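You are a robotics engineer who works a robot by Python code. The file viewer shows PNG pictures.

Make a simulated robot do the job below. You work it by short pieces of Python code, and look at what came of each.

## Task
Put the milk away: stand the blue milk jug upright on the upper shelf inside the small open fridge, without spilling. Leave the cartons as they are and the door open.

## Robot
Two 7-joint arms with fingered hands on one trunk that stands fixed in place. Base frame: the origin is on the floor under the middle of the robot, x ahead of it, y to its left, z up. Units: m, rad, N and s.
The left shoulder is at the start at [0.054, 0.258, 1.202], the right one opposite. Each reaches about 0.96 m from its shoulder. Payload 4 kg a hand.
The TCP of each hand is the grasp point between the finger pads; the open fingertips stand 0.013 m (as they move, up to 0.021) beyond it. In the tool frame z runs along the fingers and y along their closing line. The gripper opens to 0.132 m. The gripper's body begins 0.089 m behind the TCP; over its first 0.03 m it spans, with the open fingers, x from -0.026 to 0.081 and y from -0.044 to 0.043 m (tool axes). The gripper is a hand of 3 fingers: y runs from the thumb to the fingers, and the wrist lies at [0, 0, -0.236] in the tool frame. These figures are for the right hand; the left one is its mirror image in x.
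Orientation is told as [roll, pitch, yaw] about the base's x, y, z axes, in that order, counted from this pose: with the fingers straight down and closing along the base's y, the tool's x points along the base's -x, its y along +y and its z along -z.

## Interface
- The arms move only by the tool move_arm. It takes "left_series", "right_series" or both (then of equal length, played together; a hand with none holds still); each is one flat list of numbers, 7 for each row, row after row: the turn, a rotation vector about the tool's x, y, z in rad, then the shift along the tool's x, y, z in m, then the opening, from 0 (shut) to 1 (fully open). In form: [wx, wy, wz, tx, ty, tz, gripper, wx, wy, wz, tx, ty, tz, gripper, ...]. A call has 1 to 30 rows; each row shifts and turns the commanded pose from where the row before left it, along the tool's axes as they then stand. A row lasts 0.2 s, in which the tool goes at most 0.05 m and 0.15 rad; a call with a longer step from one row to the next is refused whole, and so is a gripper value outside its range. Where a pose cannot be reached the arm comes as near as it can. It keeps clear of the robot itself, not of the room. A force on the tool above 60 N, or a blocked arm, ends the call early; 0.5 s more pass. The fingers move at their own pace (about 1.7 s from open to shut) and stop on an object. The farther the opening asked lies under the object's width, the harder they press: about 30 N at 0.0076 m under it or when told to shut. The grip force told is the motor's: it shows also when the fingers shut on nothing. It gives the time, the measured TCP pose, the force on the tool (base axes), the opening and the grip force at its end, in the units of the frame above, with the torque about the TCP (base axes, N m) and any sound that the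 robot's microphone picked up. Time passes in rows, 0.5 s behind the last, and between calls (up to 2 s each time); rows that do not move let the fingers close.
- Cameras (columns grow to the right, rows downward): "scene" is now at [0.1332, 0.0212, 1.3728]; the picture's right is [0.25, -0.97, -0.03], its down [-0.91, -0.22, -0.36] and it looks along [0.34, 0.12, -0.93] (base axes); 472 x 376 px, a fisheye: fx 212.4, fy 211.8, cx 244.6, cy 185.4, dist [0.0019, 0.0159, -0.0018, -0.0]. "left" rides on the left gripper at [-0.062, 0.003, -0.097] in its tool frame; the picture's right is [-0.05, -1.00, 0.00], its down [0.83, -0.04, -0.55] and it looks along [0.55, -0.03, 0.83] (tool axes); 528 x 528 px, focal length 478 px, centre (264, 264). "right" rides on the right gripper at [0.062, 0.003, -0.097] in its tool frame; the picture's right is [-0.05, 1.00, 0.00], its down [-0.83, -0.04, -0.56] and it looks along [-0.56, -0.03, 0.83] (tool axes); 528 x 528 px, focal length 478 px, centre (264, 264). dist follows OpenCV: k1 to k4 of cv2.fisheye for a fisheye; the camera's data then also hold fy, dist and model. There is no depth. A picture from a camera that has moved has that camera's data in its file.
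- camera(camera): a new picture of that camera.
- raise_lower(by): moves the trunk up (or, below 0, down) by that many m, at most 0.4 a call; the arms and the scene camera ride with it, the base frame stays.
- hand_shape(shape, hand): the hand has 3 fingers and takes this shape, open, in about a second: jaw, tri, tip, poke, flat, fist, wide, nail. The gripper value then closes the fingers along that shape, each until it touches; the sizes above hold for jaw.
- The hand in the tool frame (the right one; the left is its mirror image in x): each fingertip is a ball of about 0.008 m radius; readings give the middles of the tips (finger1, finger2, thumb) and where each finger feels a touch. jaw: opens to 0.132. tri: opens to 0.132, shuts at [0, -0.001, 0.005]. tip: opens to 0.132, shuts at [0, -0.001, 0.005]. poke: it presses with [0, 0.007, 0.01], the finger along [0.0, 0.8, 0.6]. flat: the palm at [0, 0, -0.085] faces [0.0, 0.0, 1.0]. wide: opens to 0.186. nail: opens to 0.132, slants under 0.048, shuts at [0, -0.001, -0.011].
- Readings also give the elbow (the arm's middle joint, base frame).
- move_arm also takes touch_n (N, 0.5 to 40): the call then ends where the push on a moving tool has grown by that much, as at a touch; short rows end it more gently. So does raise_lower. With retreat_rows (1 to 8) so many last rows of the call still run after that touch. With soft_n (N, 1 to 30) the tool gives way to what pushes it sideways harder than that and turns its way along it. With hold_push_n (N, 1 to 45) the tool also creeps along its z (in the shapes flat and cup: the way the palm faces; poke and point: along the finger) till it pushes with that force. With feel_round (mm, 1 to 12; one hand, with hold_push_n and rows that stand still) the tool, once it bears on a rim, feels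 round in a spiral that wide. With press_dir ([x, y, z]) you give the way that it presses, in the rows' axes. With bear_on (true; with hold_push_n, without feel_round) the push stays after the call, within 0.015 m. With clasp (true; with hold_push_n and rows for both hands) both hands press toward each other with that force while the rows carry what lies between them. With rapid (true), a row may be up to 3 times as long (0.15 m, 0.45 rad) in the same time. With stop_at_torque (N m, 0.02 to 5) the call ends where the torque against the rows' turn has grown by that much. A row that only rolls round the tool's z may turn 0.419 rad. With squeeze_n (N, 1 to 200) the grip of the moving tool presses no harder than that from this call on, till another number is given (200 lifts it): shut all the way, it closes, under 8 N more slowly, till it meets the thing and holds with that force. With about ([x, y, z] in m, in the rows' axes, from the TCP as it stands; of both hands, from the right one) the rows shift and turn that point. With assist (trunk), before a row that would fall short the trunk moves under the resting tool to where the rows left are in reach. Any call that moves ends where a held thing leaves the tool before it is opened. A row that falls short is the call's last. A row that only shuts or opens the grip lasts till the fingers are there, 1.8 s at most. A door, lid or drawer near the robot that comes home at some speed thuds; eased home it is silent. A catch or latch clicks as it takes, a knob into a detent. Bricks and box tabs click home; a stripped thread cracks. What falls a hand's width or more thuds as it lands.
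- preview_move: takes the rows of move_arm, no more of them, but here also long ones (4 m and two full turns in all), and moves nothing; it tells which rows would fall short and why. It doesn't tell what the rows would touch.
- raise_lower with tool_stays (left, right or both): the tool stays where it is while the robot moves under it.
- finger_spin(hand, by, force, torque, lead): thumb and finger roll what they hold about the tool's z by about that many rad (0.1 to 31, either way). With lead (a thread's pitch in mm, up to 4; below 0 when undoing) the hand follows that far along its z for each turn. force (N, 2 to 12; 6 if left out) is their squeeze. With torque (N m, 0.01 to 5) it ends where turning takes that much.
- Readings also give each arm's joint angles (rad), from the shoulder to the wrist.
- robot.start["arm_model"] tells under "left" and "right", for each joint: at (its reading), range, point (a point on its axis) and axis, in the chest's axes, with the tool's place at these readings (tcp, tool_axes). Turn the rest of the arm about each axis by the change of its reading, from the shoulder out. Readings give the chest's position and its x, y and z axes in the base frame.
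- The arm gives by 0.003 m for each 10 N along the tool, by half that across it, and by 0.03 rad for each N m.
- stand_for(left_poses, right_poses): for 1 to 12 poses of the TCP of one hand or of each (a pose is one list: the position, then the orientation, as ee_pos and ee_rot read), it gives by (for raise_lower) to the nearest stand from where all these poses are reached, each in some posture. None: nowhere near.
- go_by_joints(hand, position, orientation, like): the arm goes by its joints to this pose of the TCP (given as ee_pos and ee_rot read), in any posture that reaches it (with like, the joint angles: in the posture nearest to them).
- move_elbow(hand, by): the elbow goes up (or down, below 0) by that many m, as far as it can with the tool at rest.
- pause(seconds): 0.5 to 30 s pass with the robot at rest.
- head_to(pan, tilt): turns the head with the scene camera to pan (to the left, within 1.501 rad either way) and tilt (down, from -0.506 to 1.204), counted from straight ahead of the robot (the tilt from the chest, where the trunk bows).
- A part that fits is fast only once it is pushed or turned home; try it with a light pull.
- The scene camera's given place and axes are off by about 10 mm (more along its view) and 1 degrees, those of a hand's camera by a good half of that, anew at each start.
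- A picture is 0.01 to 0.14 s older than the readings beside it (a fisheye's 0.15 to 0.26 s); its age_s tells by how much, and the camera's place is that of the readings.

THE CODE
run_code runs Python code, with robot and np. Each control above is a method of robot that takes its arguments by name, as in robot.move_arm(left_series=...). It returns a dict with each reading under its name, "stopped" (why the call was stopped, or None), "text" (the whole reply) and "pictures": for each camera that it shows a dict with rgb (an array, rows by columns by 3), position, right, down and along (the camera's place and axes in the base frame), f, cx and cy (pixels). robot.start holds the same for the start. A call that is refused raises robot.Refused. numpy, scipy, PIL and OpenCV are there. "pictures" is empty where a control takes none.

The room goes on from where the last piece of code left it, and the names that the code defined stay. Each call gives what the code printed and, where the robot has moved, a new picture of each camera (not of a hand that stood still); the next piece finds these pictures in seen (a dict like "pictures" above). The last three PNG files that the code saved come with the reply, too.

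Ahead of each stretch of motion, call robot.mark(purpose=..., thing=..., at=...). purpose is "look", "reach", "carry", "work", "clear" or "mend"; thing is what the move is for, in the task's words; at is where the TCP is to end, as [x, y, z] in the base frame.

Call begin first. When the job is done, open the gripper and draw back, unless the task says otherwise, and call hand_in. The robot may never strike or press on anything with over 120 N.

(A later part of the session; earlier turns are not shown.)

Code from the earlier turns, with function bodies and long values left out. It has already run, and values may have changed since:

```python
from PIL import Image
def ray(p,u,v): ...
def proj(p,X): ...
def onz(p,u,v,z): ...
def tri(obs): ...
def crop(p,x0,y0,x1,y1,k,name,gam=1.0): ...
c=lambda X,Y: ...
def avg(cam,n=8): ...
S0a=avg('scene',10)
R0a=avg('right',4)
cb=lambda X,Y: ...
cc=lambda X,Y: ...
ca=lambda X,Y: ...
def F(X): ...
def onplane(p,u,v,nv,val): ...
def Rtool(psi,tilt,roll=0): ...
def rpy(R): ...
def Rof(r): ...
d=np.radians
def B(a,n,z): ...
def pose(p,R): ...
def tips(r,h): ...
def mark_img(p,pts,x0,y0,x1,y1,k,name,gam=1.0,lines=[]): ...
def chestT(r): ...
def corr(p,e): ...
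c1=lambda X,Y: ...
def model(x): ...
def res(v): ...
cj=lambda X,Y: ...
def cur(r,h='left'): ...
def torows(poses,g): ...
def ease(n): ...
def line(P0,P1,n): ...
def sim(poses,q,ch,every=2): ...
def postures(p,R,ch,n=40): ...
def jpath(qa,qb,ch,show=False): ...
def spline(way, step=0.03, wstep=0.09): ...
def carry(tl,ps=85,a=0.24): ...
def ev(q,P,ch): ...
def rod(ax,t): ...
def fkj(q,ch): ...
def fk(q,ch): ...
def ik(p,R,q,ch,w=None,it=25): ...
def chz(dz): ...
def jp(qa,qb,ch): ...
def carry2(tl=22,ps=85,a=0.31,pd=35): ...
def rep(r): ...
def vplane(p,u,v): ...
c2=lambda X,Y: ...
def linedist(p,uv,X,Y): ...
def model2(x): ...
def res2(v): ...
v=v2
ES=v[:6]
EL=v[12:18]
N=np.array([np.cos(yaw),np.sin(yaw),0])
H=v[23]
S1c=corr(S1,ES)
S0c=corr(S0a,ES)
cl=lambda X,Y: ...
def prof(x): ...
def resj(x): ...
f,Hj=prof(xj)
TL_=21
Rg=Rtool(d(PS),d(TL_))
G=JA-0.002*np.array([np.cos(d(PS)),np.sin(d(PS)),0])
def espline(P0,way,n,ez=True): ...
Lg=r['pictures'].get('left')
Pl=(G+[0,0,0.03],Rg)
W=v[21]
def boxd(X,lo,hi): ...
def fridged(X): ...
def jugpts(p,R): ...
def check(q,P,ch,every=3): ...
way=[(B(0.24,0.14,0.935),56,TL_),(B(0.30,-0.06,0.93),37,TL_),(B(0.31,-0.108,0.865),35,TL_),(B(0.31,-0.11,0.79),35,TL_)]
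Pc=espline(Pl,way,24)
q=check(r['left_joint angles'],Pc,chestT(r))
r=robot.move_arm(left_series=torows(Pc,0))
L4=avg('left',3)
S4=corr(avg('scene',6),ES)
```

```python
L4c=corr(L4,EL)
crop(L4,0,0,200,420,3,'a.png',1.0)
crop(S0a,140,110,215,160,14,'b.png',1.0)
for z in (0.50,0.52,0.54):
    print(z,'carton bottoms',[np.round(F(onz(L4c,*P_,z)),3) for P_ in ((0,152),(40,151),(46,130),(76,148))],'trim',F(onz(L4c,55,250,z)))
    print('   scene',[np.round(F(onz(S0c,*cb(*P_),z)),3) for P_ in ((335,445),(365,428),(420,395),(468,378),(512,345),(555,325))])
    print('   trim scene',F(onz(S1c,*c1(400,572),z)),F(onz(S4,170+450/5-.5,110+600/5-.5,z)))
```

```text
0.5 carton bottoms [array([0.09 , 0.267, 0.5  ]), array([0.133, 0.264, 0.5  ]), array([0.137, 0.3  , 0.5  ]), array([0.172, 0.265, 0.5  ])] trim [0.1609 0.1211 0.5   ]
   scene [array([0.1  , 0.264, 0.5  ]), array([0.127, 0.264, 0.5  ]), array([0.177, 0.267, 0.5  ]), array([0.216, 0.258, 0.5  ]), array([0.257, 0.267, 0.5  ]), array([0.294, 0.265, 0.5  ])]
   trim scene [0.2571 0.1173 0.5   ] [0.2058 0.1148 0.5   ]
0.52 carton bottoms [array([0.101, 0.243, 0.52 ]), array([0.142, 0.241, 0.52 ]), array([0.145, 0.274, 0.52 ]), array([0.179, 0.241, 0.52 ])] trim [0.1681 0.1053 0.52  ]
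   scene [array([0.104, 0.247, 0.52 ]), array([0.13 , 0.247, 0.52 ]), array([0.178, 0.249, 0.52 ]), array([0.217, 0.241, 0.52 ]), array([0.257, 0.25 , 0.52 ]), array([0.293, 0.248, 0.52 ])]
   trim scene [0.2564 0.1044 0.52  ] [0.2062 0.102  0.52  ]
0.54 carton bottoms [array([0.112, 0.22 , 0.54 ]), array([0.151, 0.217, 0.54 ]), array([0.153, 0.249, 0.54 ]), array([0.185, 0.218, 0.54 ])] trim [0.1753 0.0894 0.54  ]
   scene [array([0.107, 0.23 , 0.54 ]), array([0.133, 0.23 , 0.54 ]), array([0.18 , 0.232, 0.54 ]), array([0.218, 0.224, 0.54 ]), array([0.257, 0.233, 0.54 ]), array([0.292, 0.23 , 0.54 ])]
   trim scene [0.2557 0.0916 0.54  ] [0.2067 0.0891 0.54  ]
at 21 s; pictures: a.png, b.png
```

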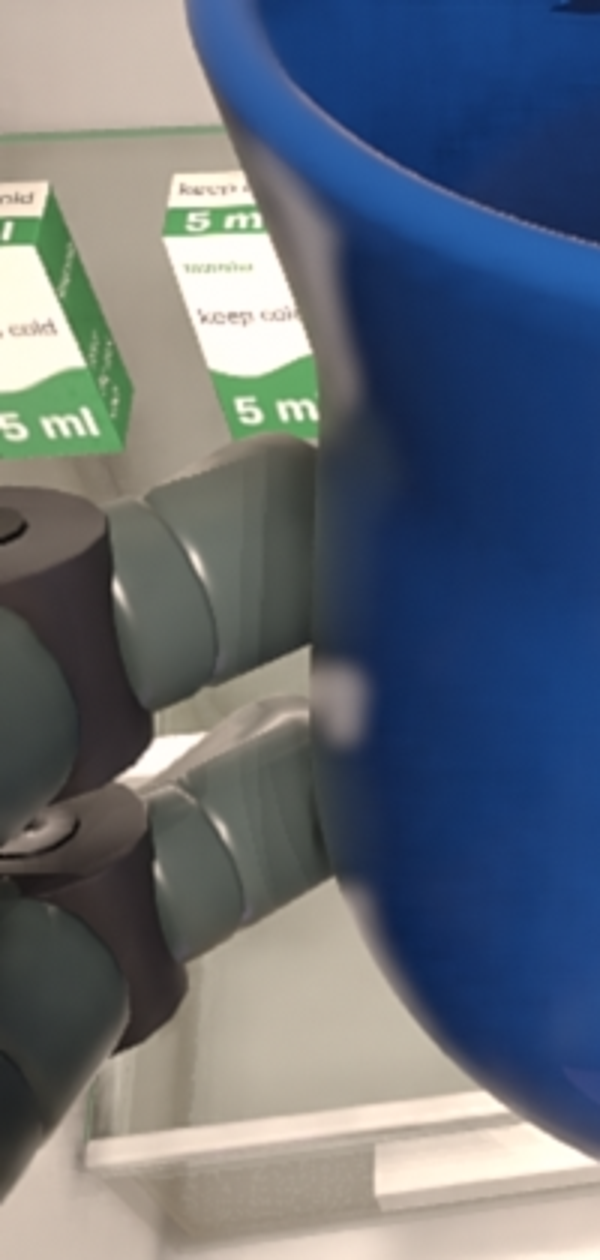

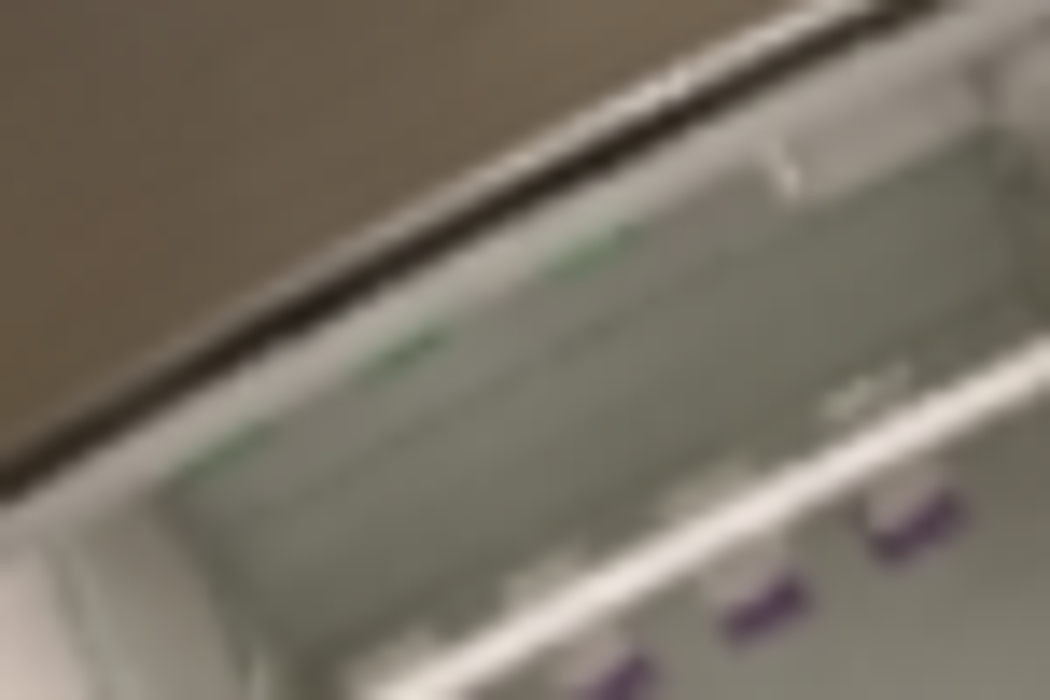

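```python
r4=r
r=robot.raise_lower(by=-0.07);rep(r);print(r['chest axes'],r['right_elbow'],r['right_ee_rot'])
L5=avg('left',3);R5=avg('right',3);S5=avg('scene',6)
print(F(r['left_elbow']))
```

```text
stopped None
t 22.5
left_ee_pos [0.4413, 0.2723, 0.7216]
left_ee_rot [-0.001, -1.204, 0.611]
left_contact_force [-0.7, 0.2, -3.6]
left_wrist_torque [-0.02, 0.05, -0.02]
left_opening 0.0646
left_finger_force 19.8
left_joint angles [0.469, 0.86, -1.442, 2.101, -0.735, -1.836, -2.71]
left_elbow [0.1475, 0.4979, 0.8865]
right_ee_pos [0.5293, 0.0746, 1.0719]
chest position [0.0503, 0.0006, 1.1314]
F [ 0.3099 -0.1107  0.7216] psi 34.946342665031516 tilt 21.015870460243878 roll -0.02054779387458292
[[0.9736, -0.0004, -0.2281], [0.0, 1.0, -0.0015], [0.2281, 0.0014, 0.9736]] [0.424, -0.2601, 1.1481] [-0.001, -0.003, 0.002]
[-0.0573 -0.1591  0.8865]
at 22 s; pictures: scene, right, left
```

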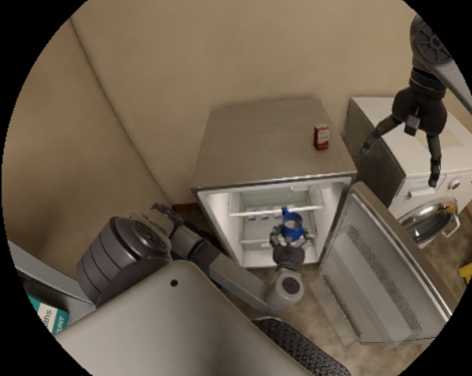

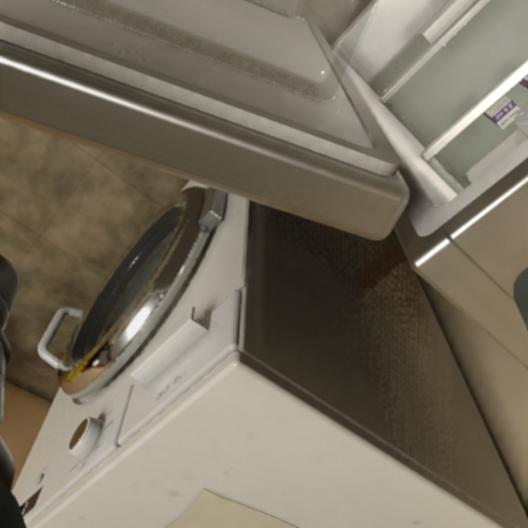

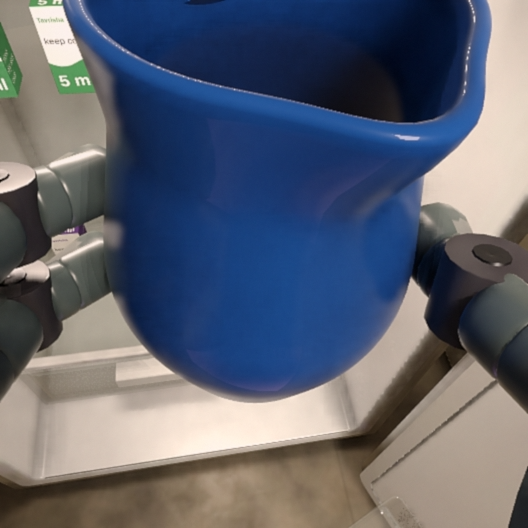

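```python
L5c=corr(L5,EL);S5c=corr(S5,ES);ER=v[6:12]
crop(L5,0,0,130,130,7,'a.png',1.0)
crop(L4,0,40,130,170,7,'b.png',1.0)
crop(S5,185,160,365,285,7,'c.png',1.0)
P0=(Pc[-1][0]+[0,0,-0.07],Pc[-1][1])
for ps in (45,55):
    Pi=espline(P0,[(B(0.30,-0.08,0.65),36,TL_),(B(0.28,0.02,0.605),40,TL_),(B(0.25,0.175,0.59),ps,TL_),(B(0.25,0.175,0.545),ps,TL_)],18)
    check(r['left_joint angles'],Pi,chestT(r))
    print(robot.preview_move(left_series=torows(Pi,0))['text'])
```

```text
0 [ 0.31 -0.11  0.72] [ 0.47  0.87 -1.44  2.09 -0.73 -1.82 -2.7 ] e0.000 elb [0.15 0.49 0.89] arm 0.114 cam 0.149 jug 0.048
3 [ 0.305 -0.097  0.677] [ 0.46  0.85 -1.45  1.97 -0.72 -1.75 -2.61] e0.000 elb [0.15 0.49 0.88] arm 0.117 cam 0.137 jug 0.050
6 [ 0.294 -0.055  0.631] [ 0.47  0.86 -1.43  1.81 -0.68 -1.64 -2.52] e0.000 elb [0.15 0.49 0.89] arm 0.115 cam 0.104 jug 0.065
9 [0.279 0.028 0.604] [ 0.51  0.88 -1.38  1.64 -0.6  -1.48 -2.45] e0.000 elb [0.16 0.5  0.9 ] arm 0.097 cam 0.055 jug 0.057
12 [0.258 0.131 0.598] [ 0.59  0.91 -1.33  1.46 -0.52 -1.29 -2.42] e0.000 elb [0.18 0.51 0.91] arm 0.049 cam 0.062 jug 0.030
15 [0.25  0.175 0.589] [ 0.63  0.89 -1.32  1.32 -0.49 -1.19 -2.4 ] e0.000 elb [0.19 0.5  0.91] arm 0.022 cam 0.073 jug 0.021
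18 [0.25  0.175 0.545] [ 0.63  0.79 -1.35  1.14 -0.54 -1.13 -2.32] e0.000 elb [0.19 0.47 0.89] arm 0.038 cam 0.090 jug -0.020
every row is in reach
left fingertips at the last pose, as now bent (base frame): [[0.582, 0.549, 0.554], [0.574, 0.546, 0.531], [0.636, 0.488, 0.543]]
0 [ 0.31 -0.11  0.72] [ 0.47  0.87 -1.44  2.09 -0.73 -1.82 -2.7 ] e0.000 elb [0.15 0.49 0.89] arm 0.114 cam 0.149 jug 0.048
3 [ 0.305 -0.097  0.677] [ 0.46  0.85 -1.45  1.97 -0.72 -1.75 -2.61] e0.000 elb [0.15 0.49 0.88] arm 0.117 cam 0.137 jug 0.050
6 [ 0.294 -0.055  0.631] [ 0.47  0.86 -1.43  1.81 -0.68 -1.64 -2.51] e0.000 elb [0.15 0.49 0.89] arm 0.115 cam 0.104 jug 0.065
9 [0.279 0.028 0.604] [ 0.51  0.88 -1.38  1.64 -0.6  -1.48 -2.45] e0.000 elb [0.16 0.5  0.9 ] arm 0.097 cam 0.055 jug 0.057
12 [0.258 0.131 0.598] [ 0.6   0.85 -1.3   1.43 -0.45 -1.38 -2.44] e0.000 elb [0.18 0.49 0.9 ] arm 0.051 cam 0.056 jug 0.030
15 [0.25  0.175 0.589] [ 0.65  0.79 -1.27  1.27 -0.39 -1.33 -2.44] e0.000 elb [0.2  0.48 0.89] arm 0.025 cam 0.064 jug 0.021
18 [0.25  0.175 0.545] [ 0.65  0.69 -1.31  1.07 -0.42 -1.26 -2.37] e0.000 elb [0.21 0.45 0.87] arm 0.042 cam 0.090 jug -0.020
every row is in reach
left fingertips at the last pose, as now bent (base frame): [[0.577, 0.546, 0.553], [0.57, 0.54, 0.531], [0.64, 0.495, 0.543]]
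at 22 s; pictures: scene, a.png, b.png, c.png
```

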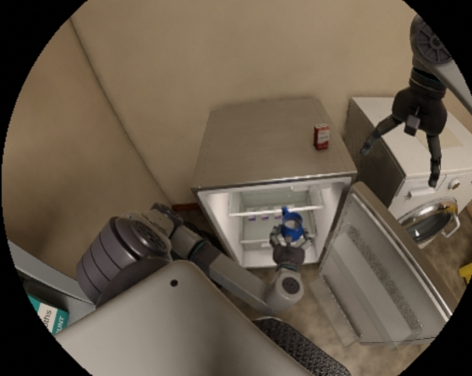

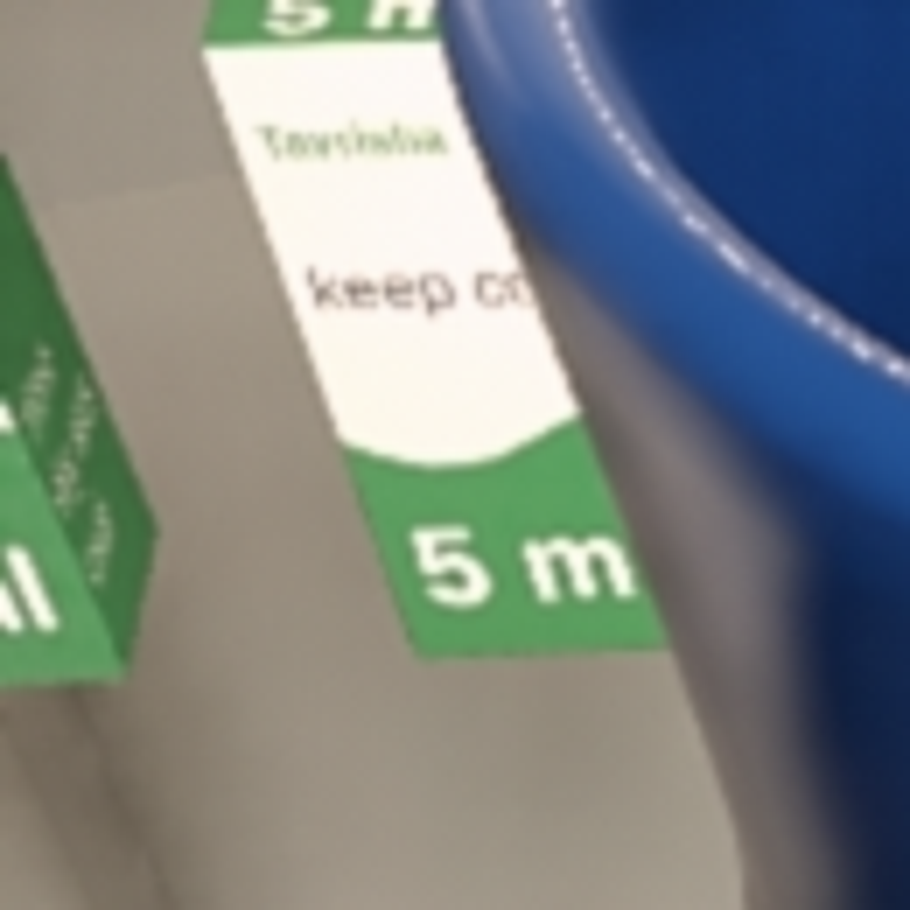

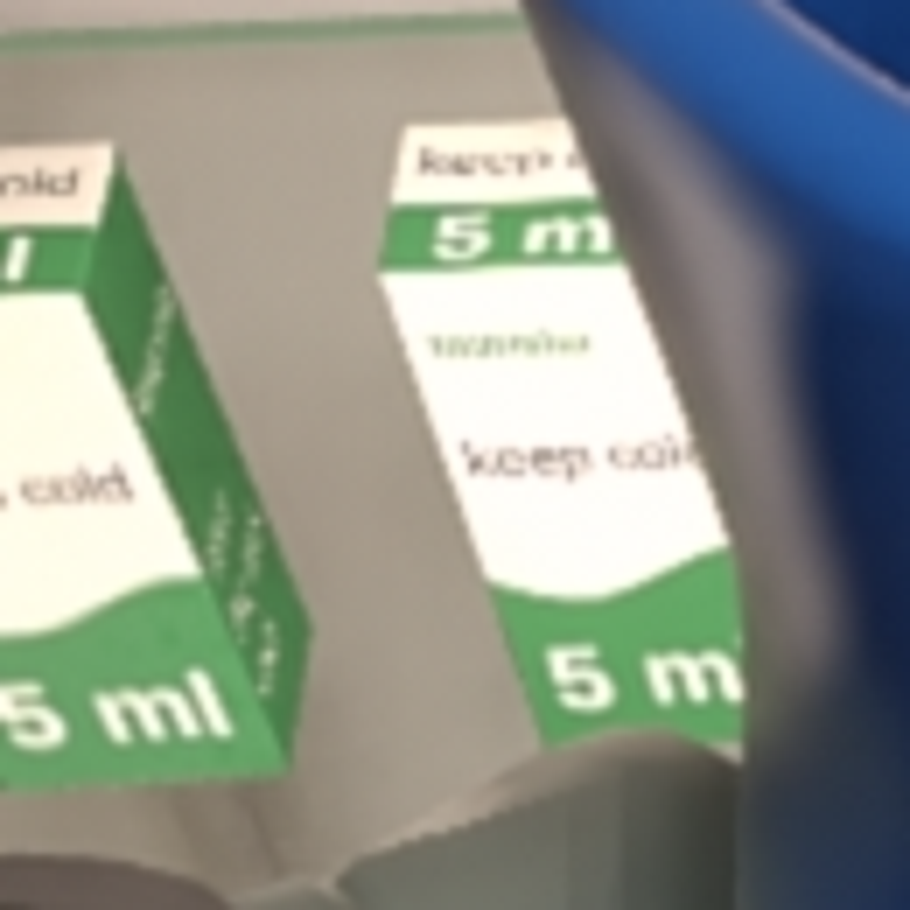

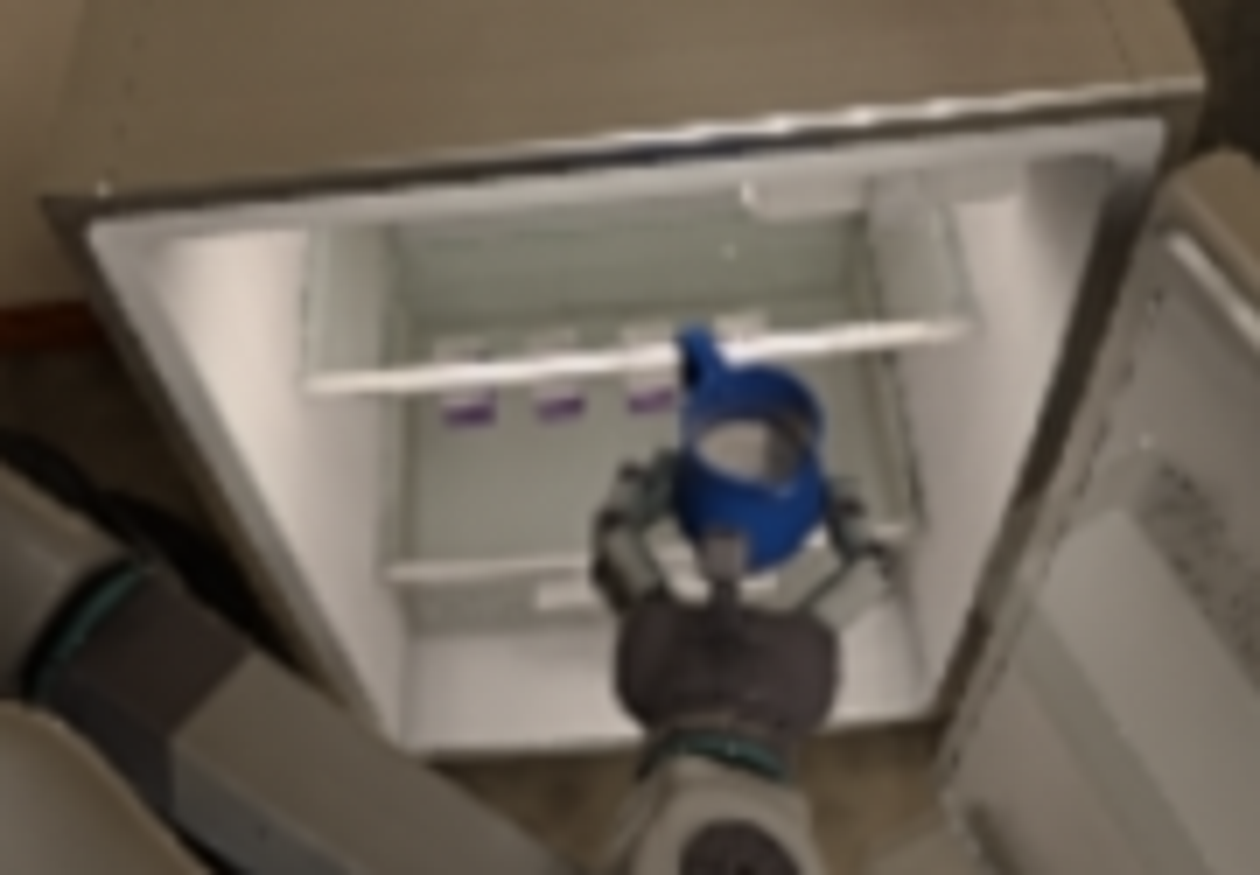

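```python
a5=lambda X,Y:(X/7-.5,Y/7-.5);a4=lambda X,Y:(X/7-.5,40+Y/7-.5)
for n,p4,p5 in (('c1 bottom FR',(288,770),(127,677)),('c1 bottom BR',(314,632),(160,533)),('c2 top FL',(378,274),(200,48)),('c2 wave',(487,580),(337,440))):
    X,e=tri([(L4c,*a4(*p4)),(L5c,*a5(*p5))]);print(n,F(X),e)
R5c=corr(R5,ER);R0c=corr(R0a,ER)
c5=lambda X,Y:(185+X/7-.5,160+Y/7-.5)
X,e=tri([(R0c,*cc(450,562)),(R5c,425,157),(S5c,*c5(968,327)),(S1c,*c1(630,557)),(S0c,*cb(875,338))]);print('UR',F(X),e)
for z in (0.5,0.515,0.53): print(z,[np.round(F(onz(S5c,*c5(*P_),z)),3) for P_ in ((305,385),(560,358),(560,378),(968,327))],F(onz(L4c,55,246,z)),F(onz(L4c,45,259,z)))
for n_ in (0,0.02,0.04): print('ceiling',n_,F(onplane(S5c,*c5(600,200),N,n_)),'lamp',F(onplane(S5c,*c5(755,215),N,n_+0.04)))
print('lamp',[ (F(X),e) for X,e in [tri([(R0c,*cc(575,583)),(S5c,*c5(950,205))])]])
```

```text
c1 bottom FR [0.1365 0.258  0.5071] [array([-0.3,  0.1]), array([ 0.4, -0.1])]
c1 bottom BR [0.139  0.2862 0.511 ] [array([-0.4,  0.1]), array([ 0.4, -0.1])]
c2 top FL [0.177  0.2526 0.5964] [array([-0.5,  0.1]), array([ 0.6, -0.1])]
c2 wave [0.1773 0.2521 0.5453] [array([-0.6,  0.1]), array([ 0.7, -0.1])]
UR [0.4936 0.1082 0.5129] [array([0.3, 1.3]), array([-0.3, -1.7]), array([ 0., -0.]), array([-0.2,  0.2]), array([ 0.1, -0.3])]
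0.5 [array([0.041, 0.119, 0.5  ]), array([0.217, 0.124, 0.5  ]), array([0.216, 0.108, 0.5  ]), array([0.497, 0.117, 0.5  ])] [0.1605 0.126  0.5   ] [0.1526 0.1115 0.5   ]
0.515 [array([0.045, 0.109, 0.515]), array([0.218, 0.114, 0.515]), array([0.217, 0.098, 0.515]), array([0.493, 0.107, 0.515])] [0.1659 0.114  0.515 ] [0.1583 0.0999 0.515 ]
0.53 [array([0.049, 0.099, 0.53 ]), array([0.219, 0.104, 0.53 ]), array([0.218, 0.088, 0.53 ]), array([0.489, 0.097, 0.53 ])] [0.1713 0.1019 0.53  ] [0.164  0.0884 0.53  ]
ceiling 0 [0.2561 0.     0.8109] lamp [0.3345 0.04   0.7393]
ceiling 0.02 [0.2559 0.02   0.787 ] lamp [0.3376 0.06   0.7144]
ceiling 0.04 [0.2556 0.04   0.7631] lamp [0.3406 0.08   0.6895]
lamp [(array([0.4583, 0.0678, 0.6844]), [array([8.7, 1. ]), array([1.8, 1.8])])]
at 22 s; pictures: none, as the robot has not moved
```

```python
def fridged(X):
    return min(boxd(X,[0,0,0.785],[W,.52,H]),boxd(X,[0,0,0],[0.05,.52,H]),boxd(X,[W-.05,0,0],[W,.52,H]),boxd(X,[0,0.095,0.50],[W,.52,0.513]),boxd(X,[0.33,0.03,0.69],[W,.2,H]),boxd(X,[0.09,0.252,0.5],[0.4,.29,0.6]))
P0=(np.array(r['left_ee_pos']),Rtool(d(35),d(TL_)))
PD=(B(0.25,0.172,0.570),Rtool(d(50),d(TL_)))
Pi=espline(P0,[(B(0.30,-0.085,0.65),36,TL_),(B(0.28,0.01,0.597),40,TL_),(B(0.26,0.11,0.582),47,TL_),(PD[0],50,TL_)],20)
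q=check(r['left_joint angles'],Pi,chestT(r),2)
pv=robot.preview_move(left_series=torows(Pi+[(PD[0]-[0,0,0.03],PD[1])],0));print(pv['text'])
if 'every row' in pv['text']:
    robot.mark(purpose='carry',thing='blue milk jug',at=[float(x) for x in B(0.25,0.172,0.553)])
    r=robot.move_arm(left_series=torows(Pi,0));rep(r);print(r['left_touch'],PD[0])
    L6=avg('left',3);S6=avg('scene',6)
    crop(S6,150,150,365,300,6,'a.png',0.9)
```

```text
0 [ 0.31  -0.111  0.722] [ 0.47  0.87 -1.44  2.1  -0.73 -1.83 -2.7 ] e0.000 elb [0.15 0.49 0.89] arm 0.114 cam 0.150 jug 0.048
2 [ 0.308 -0.107  0.701] [ 0.46  0.86 -1.44  2.04 -0.73 -1.8  -2.66] e0.000 elb [0.15 0.49 0.89] arm 0.116 cam 0.147 jug 0.054
4 [ 0.304 -0.097  0.672] [ 0.45  0.85 -1.45  1.95 -0.72 -1.75 -2.6 ] e0.000 elb [0.15 0.49 0.88] arm 0.118 cam 0.138 jug 0.067
6 [ 0.298 -0.08   0.643] [ 0.45  0.84 -1.44  1.86 -0.71 -1.69 -2.55] e0.000 elb [0.15 0.49 0.88] arm 0.118 cam 0.127 jug 0.062
8 [ 0.291 -0.045  0.618] [ 0.47  0.85 -1.43  1.76 -0.67 -1.61 -2.49] e0.000 elb [0.15 0.49 0.88] arm 0.114 cam 0.106 jug 0.053
10 [0.282 0.001 0.6  ] [ 0.49  0.86 -1.4   1.66 -0.63 -1.52 -2.44] e0.000 elb [0.15 0.49 0.89] arm 0.106 cam 0.084 jug 0.045
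12 [0.273 0.044 0.591] [ 0.52  0.86 -1.37  1.57 -0.58 -1.46 -2.42] e0.000 elb [0.16 0.49 0.89] arm 0.095 cam 0.054 jug 0.041
14 [0.264 0.087 0.585] [ 0.55  0.85 -1.34  1.48 -0.53 -1.4  -2.41] e0.000 elb [0.17 0.49 0.89] arm 0.080 cam 0.041 jug 0.029
16 [0.257 0.125 0.579] [ 0.59  0.84 -1.32  1.39 -0.49 -1.34 -2.4 ] e0.000 elb [0.18 0.49 0.89] arm 0.058 cam 0.046 jug 0.023
18 [0.253 0.154 0.574] [ 0.62  0.82 -1.31  1.3  -0.47 -1.28 -2.4 ] e0.000 elb [0.19 0.48 0.89] arm 0.041 cam 0.051 jug 0.018
20 [0.25  0.172 0.57 ] [ 0.63  0.8  -1.31  1.23 -0.46 -1.24 -2.39] e0.000 elb [0.2  0.48 0.89] arm 0.032 cam 0.053 jug 0.014
every row is in reach
left fingertips at the last pose, as now bent (base frame): [[0.578, 0.546, 0.547], [0.57, 0.541, 0.524], [0.637, 0.49, 0.536]]
stopped None
t 27.0
left_ee_pos [0.6012, 0.5144, 0.5687]
left_ee_rot [-0.002, -1.207, 0.874]
left_contact_force [-0.1, -0.3, -3.2]
left_wrist_torque [-0.01, 0.01, -0.02]
left_opening 0.0645
left_finger_force 20.3
left_joint angles [0.616, 0.803, -1.281, 1.244, -0.476, -1.25, -2.402]
left_elbow [0.1921, 0.4811, 0.887]
right_ee_pos [0.5282, 0.0749, 1.0693]
chest position [0.0511, 0.0025, 1.1308]
F [0.2516 0.1736 0.5687] psi 49.95389484634487 tilt 20.843950497766556 roll -0.0407744783786599
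[[-0.0108, 0.0313, 0.0051], [0.0096, 0.034, 0.0042], [0.0008, -0.0378, 0.0048]] [0.5989 0.5144 0.57  ]
at 27 s; pictures: scene, left, a.png
```

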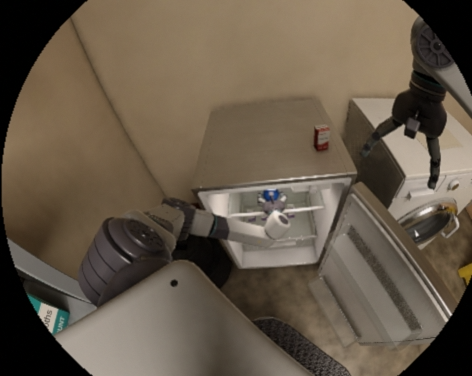

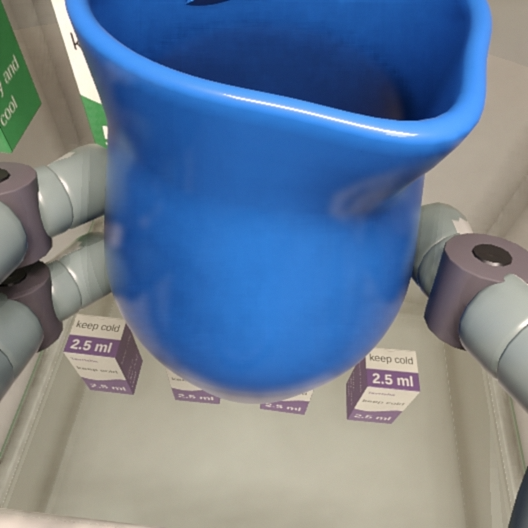

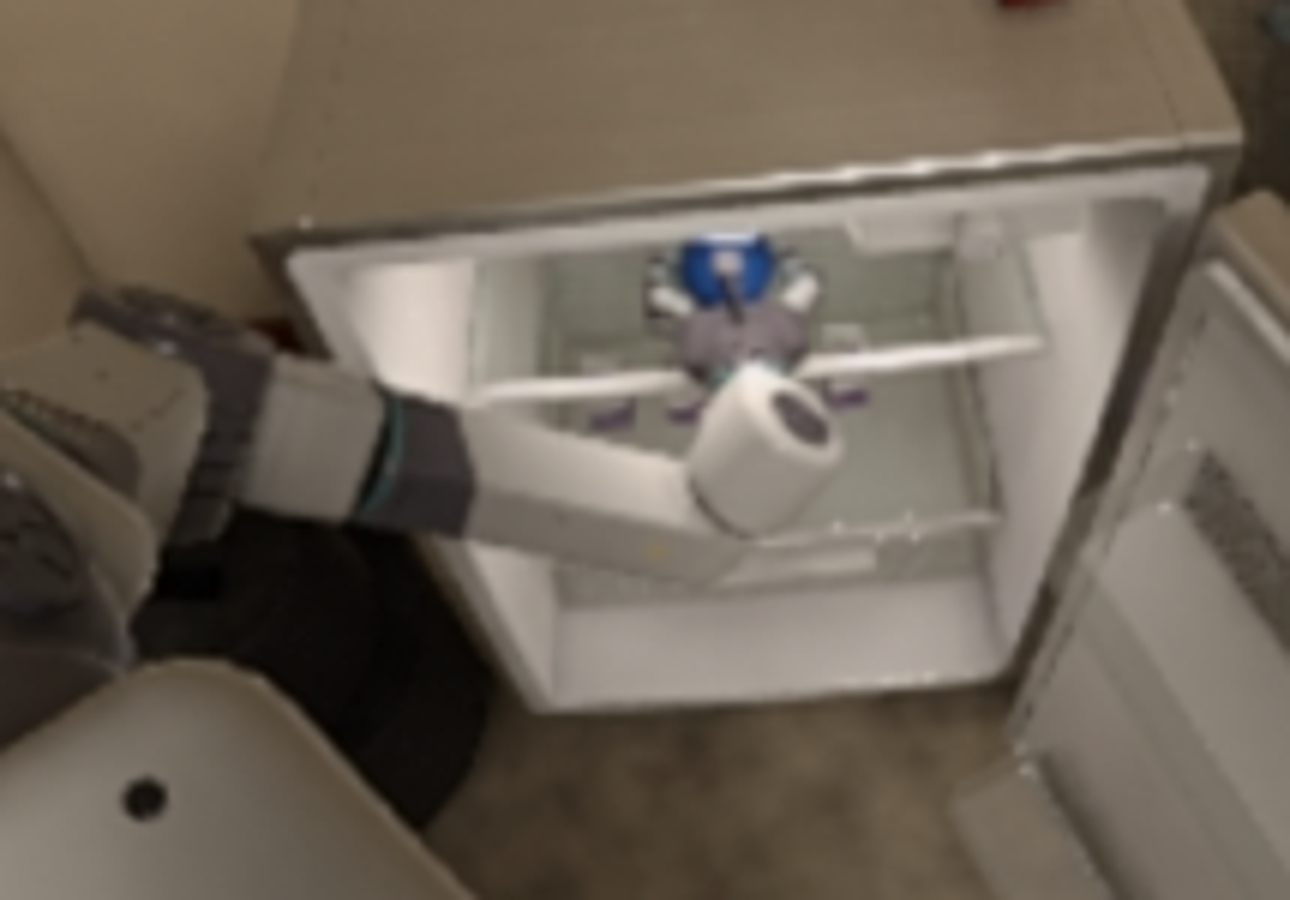

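```python
L6c=corr(L6,EL)
print('trim',F(onz(L6c,5,512,0.513)),F(onz(L6c,140,526,0.513)),'carton',F(onz(L6c,40,103,0.51)),F(onz(L6c,8,152,0.51)))
steps=[0.003]*3+[0.002]*2+[0.0015]*12
rows=[]
for st in steps: rows+=[0,0,0]+list(PD[1].T@[0,0,-st])+[0]
r=robot.move_arm(left_series=[float(x) for x in rows],touch_n=3);rep(r);print(r['text'][:400],r['left_touch'])
```

```text
trim [0.1917 0.1138 0.513 ] [0.2276 0.1144 0.513 ] carton [0.1364 0.283  0.51  ] [0.1353 0.2485 0.51  ]
stopped stopped in row 7 (left hand): the force on the tool changed by as much as was asked; the commanded pose now lies on the row's line, as far along as the tool got
t 28.8
left_ee_pos [0.6014, 0.5146, 0.5563]
left_ee_rot [-0.005, -1.208, 0.873]
left_contact_force [-1.0, 0.0, -1.7]
left_wrist_torque [-0.04, -0.01, 0.01]
left_opening 0.0645
left_finger_force 20.3
left_joint angles [0.616, 0.777, -1.288, 1.196, -0.489, -1.234, -2.382]
left_elbow [0.1943, 0.4725, 0.8835]
right_ee_pos [0.5281, 0.0749, 1.0691]
chest position [0.0508, 0.0022, 1.1308]
F [0.2516 0.1739 0.5563] psi 49.71279121929191 tilt 20.786426481442387 roll -0.10166810447405364
t: 28.8
left_ee_pos: [0.6014, 0.5146, 0.5563]
left_ee_rot: [-0.005, -1.208, 0.873]
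left_contact_force: [-1.0, 0.0, -1.7]
left_wrist_torque: [-0.04, -0.01, 0.01]
left_opening: 0.0645
left_finger_force: 20.3
left_shape: jaw
left_fingertips: [[-0.0113, 0.0371, 0.0044], [0.0119, 0.0389, 0.005], [0.0, -0.0444, 0.0041]]
left_touch: [[-0.0102, 0.0322, 0.0049], [0.0097, 0.0333, 0.0039], [0.0005, -0.0378,  [[-0.0102, 0.0322, 0.0049], [0.0097, 0.0333, 0.0039], [0.0005, -0.0378, 0.005]]
at 29 s; pictures: scene, left
```

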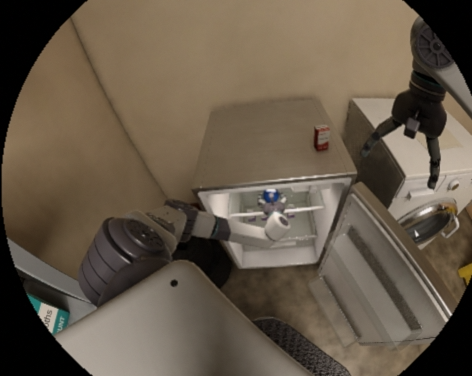

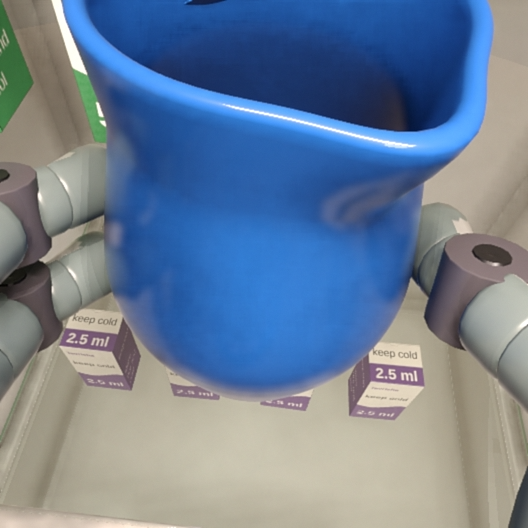

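```python
Rn=Rof(r['left_ee_rot'])
r=robot.move_arm(left_series=[0,0,0]+[float(x) for x in Rn.T@[0,0,-0.001]]+[0]+[0,0,0,0,0,0,0]*2)
print(r['left_ee_pos'],r['left_contact_force'],r.get('left_mean force'))
fz=r.get('left_mean force',r['left_contact_force'])[2]
if fz>-0.9:
    robot.mark(purpose='clear',thing='blue milk jug',at=[float(x) for x in B(0.28,-0.05,0.63)])
    r=robot.move_arm(left_series=[0,0,0,0,0,0,0.82]);rep(r)
```

```text
[0.6013, 0.5144, 0.5561] [-0.9, -0.4, 0.1] [-0.4, -0.67, -0.54]
stopped None
t 31.2
left_ee_pos [0.6001, 0.5153, 0.5556]
left_ee_rot [-0.003, -1.206, 0.873]
left_contact_force [-0.2, 0.7, -0.7]
left_wrist_torque [-0.02, -0.01, -0.03]
left_opening 0.1061
left_finger_force 0.0
left_joint angles [0.616, 0.771, -1.29, 1.189, -0.49, -1.232, -2.379]
left_elbow [0.1946, 0.4739, 0.879]
right_ee_pos [0.5281, 0.0748, 1.0694]
chest position [0.0506, 0.0021, 1.1309]
F [0.2502 0.1734 0.5556] psi 49.83522074095087 tilt 20.90119144458986 roll -0.06132228007847055
at 31 s; pictures: scene, left
```

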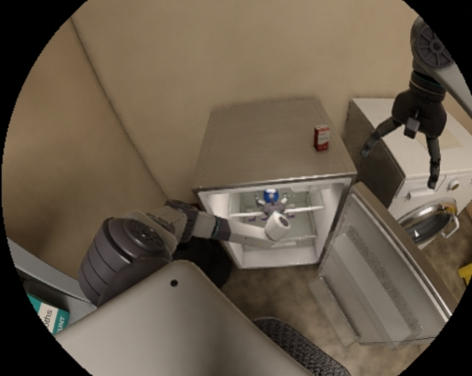

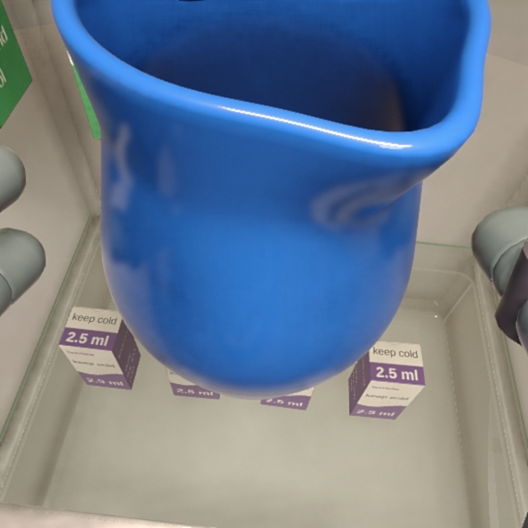

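```python
P0=cur(r)
Po=espline(P0,[(P0[0]-0.07*P0[1][:,2],50,TL_),(B(0.285,-0.06,0.635),42,14)],13)
def jugpts(p,R): return [(p+R@[sx*0.012,sy*0.075,0.005],0.01) for sx in(-1,1) for sy in (-1,1)]
q=check(r['left_joint angles'],Po,chestT(r),2)
pv=robot.preview_move(left_series=torows(Po,1));print(pv['text'])
if 'every row' in pv['text']:
    r=robot.move_arm(left_series=torows(Po,np.minimum(1,np.linspace(0.85,1.2,13))));rep(r);print(r['text'][-300:])
    L7=avg('left',3);S7=avg('scene',6)
    ctr=B(0.2505,0.1755,0.513)
    cs=[[ctr+np.array([f(h)*np.cos(t),f(h)*np.sin(t),h]) for t in np.linspace(0,6.283,25)] for h in (0,Hj)]
    mark_img(corr(L7,EL),[],0,0,528,400,2,'a.png',1.0,cs);crop(S7,170,90,472,360,4,'b.png',0.9)
```

```text
0 [0.25  0.173 0.556] [ 0.62  0.76 -1.29  1.17 -0.49 -1.22 -2.38] e0.000 elb [0.2  0.47 0.88] arm 0.038 cam 0.059 jug 0.020
2 [0.252 0.151 0.564] [ 0.59  0.79 -1.29  1.26 -0.48 -1.28 -2.4 ] e0.000 elb [0.19 0.48 0.88] arm 0.048 cam 0.054 jug 0.028
4 [0.255 0.114 0.578] [ 0.56  0.81 -1.28  1.4  -0.49 -1.39 -2.42] e0.000 elb [0.18 0.48 0.88] arm 0.067 cam 0.046 jug 0.042
6 [0.261 0.069 0.594] [ 0.52  0.83 -1.29  1.53 -0.52 -1.5  -2.44] e0.000 elb [0.17 0.49 0.88] arm 0.093 cam 0.044 jug 0.061
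8 [0.268 0.022 0.61 ] [ 0.48  0.82 -1.32  1.63 -0.58 -1.61 -2.45] e0.000 elb [0.16 0.49 0.88] arm 0.107 cam 0.070 jug 0.060
10 [ 0.276 -0.02   0.623] [ 0.46  0.8  -1.36  1.69 -0.67 -1.7  -2.47] e0.000 elb [0.15 0.48 0.87] arm 0.116 cam 0.092 jug 0.060
12 [ 0.283 -0.051  0.632] [ 0.44  0.78 -1.4   1.71 -0.74 -1.75 -2.48] e0.000 elb [0.15 0.47 0.87] arm 0.121 cam 0.118 jug 0.080
13 [ 0.285 -0.06   0.635] [ 0.44  0.77 -1.41  1.72 -0.76 -1.77 -2.48] e0.000 elb [0.15 0.47 0.87] arm 0.123 cam 0.126 jug 0.087
every row is in reach
left fingertips at the last pose, as now bent (base frame): [[0.425, 0.377, 0.645], [0.421, 0.372, 0.622], [0.506, 0.28, 0.634]]
stopped None
t 34.8
left_ee_pos [0.4599, 0.3254, 0.6354]
left_ee_rot [0.008, -1.324, 0.727]
left_contact_force [-1.1, 0.3, -0.4]
left_wrist_torque [0.01, 0.01, 0.0]
left_opening 0.1307
left_finger_force 0.1
left_joint angles [0.428, 0.77, -1.4, 1.723, -0.77, -1.772, -2.498]
left_elbow [0.1435, 0.4748, 0.8641]
right_ee_pos [0.528, 0.0748, 1.0694]
chest position [0.0493, 0.0016, 1.1301]
F [ 0.2855 -0.06    0.6354] psi 42.12671974565823 tilt 14.139926018850263 roll 0.1119771140389397
_elbow: [0.426, -0.2624, 1.142]
left joints allow a turn about the tool's z of: [1.047, -5.76]
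trunk travel left (down, up): [-0.164, 0.297]
chest position: [0.0493, 0.0016, 1.1301]
chest axes: [[0.9736, -0.0003, -0.2282], [0.0, 1.0, -0.0013], [0.2282, 0.0012, 0.9736]]
head pan, tilt: [0.799, 0.682]
at 35 s; pictures: scene, left, a.png, b.png
```

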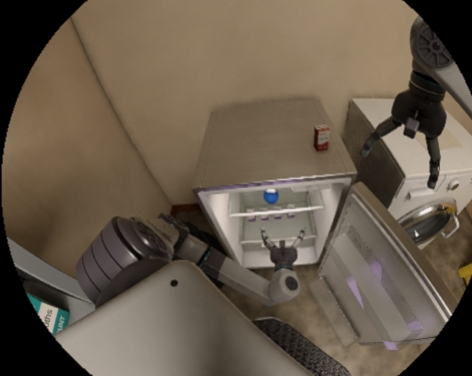

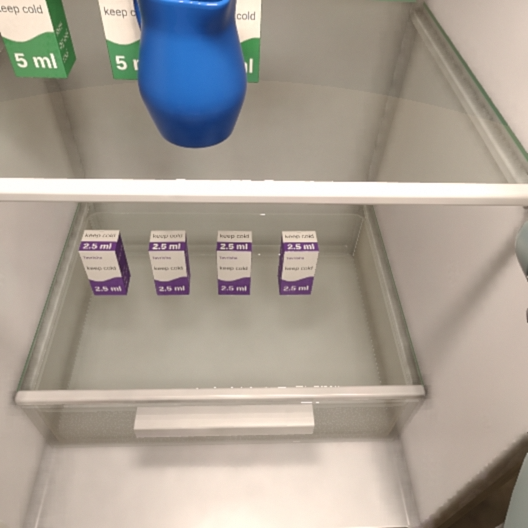

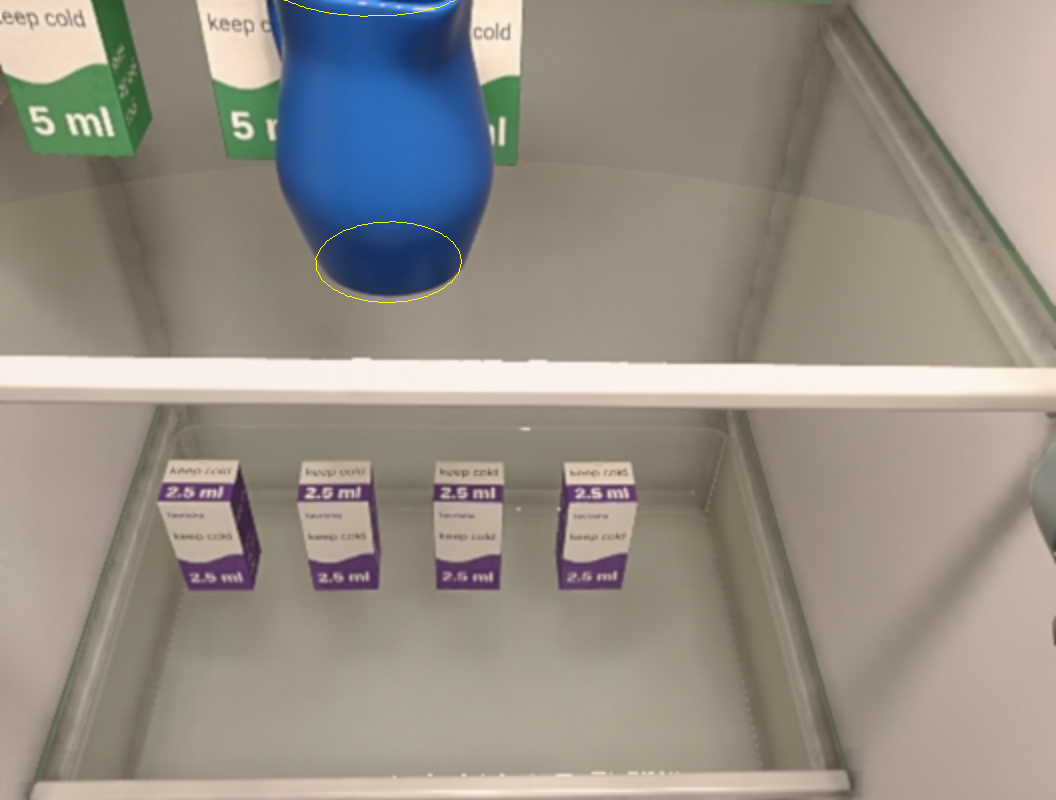

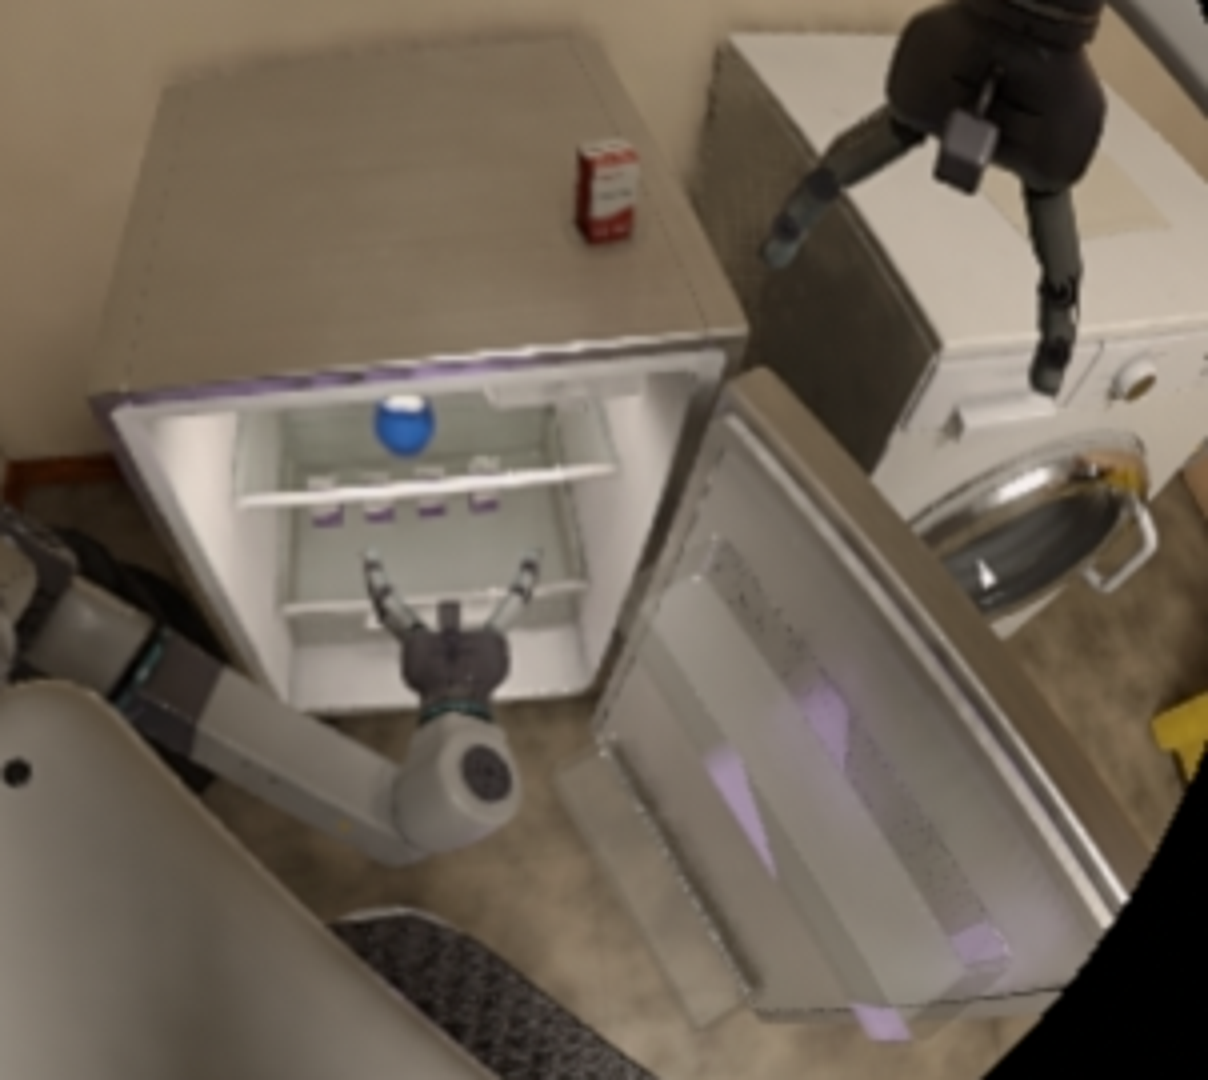

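Request:
hand_in()

```text
Handed in.
```

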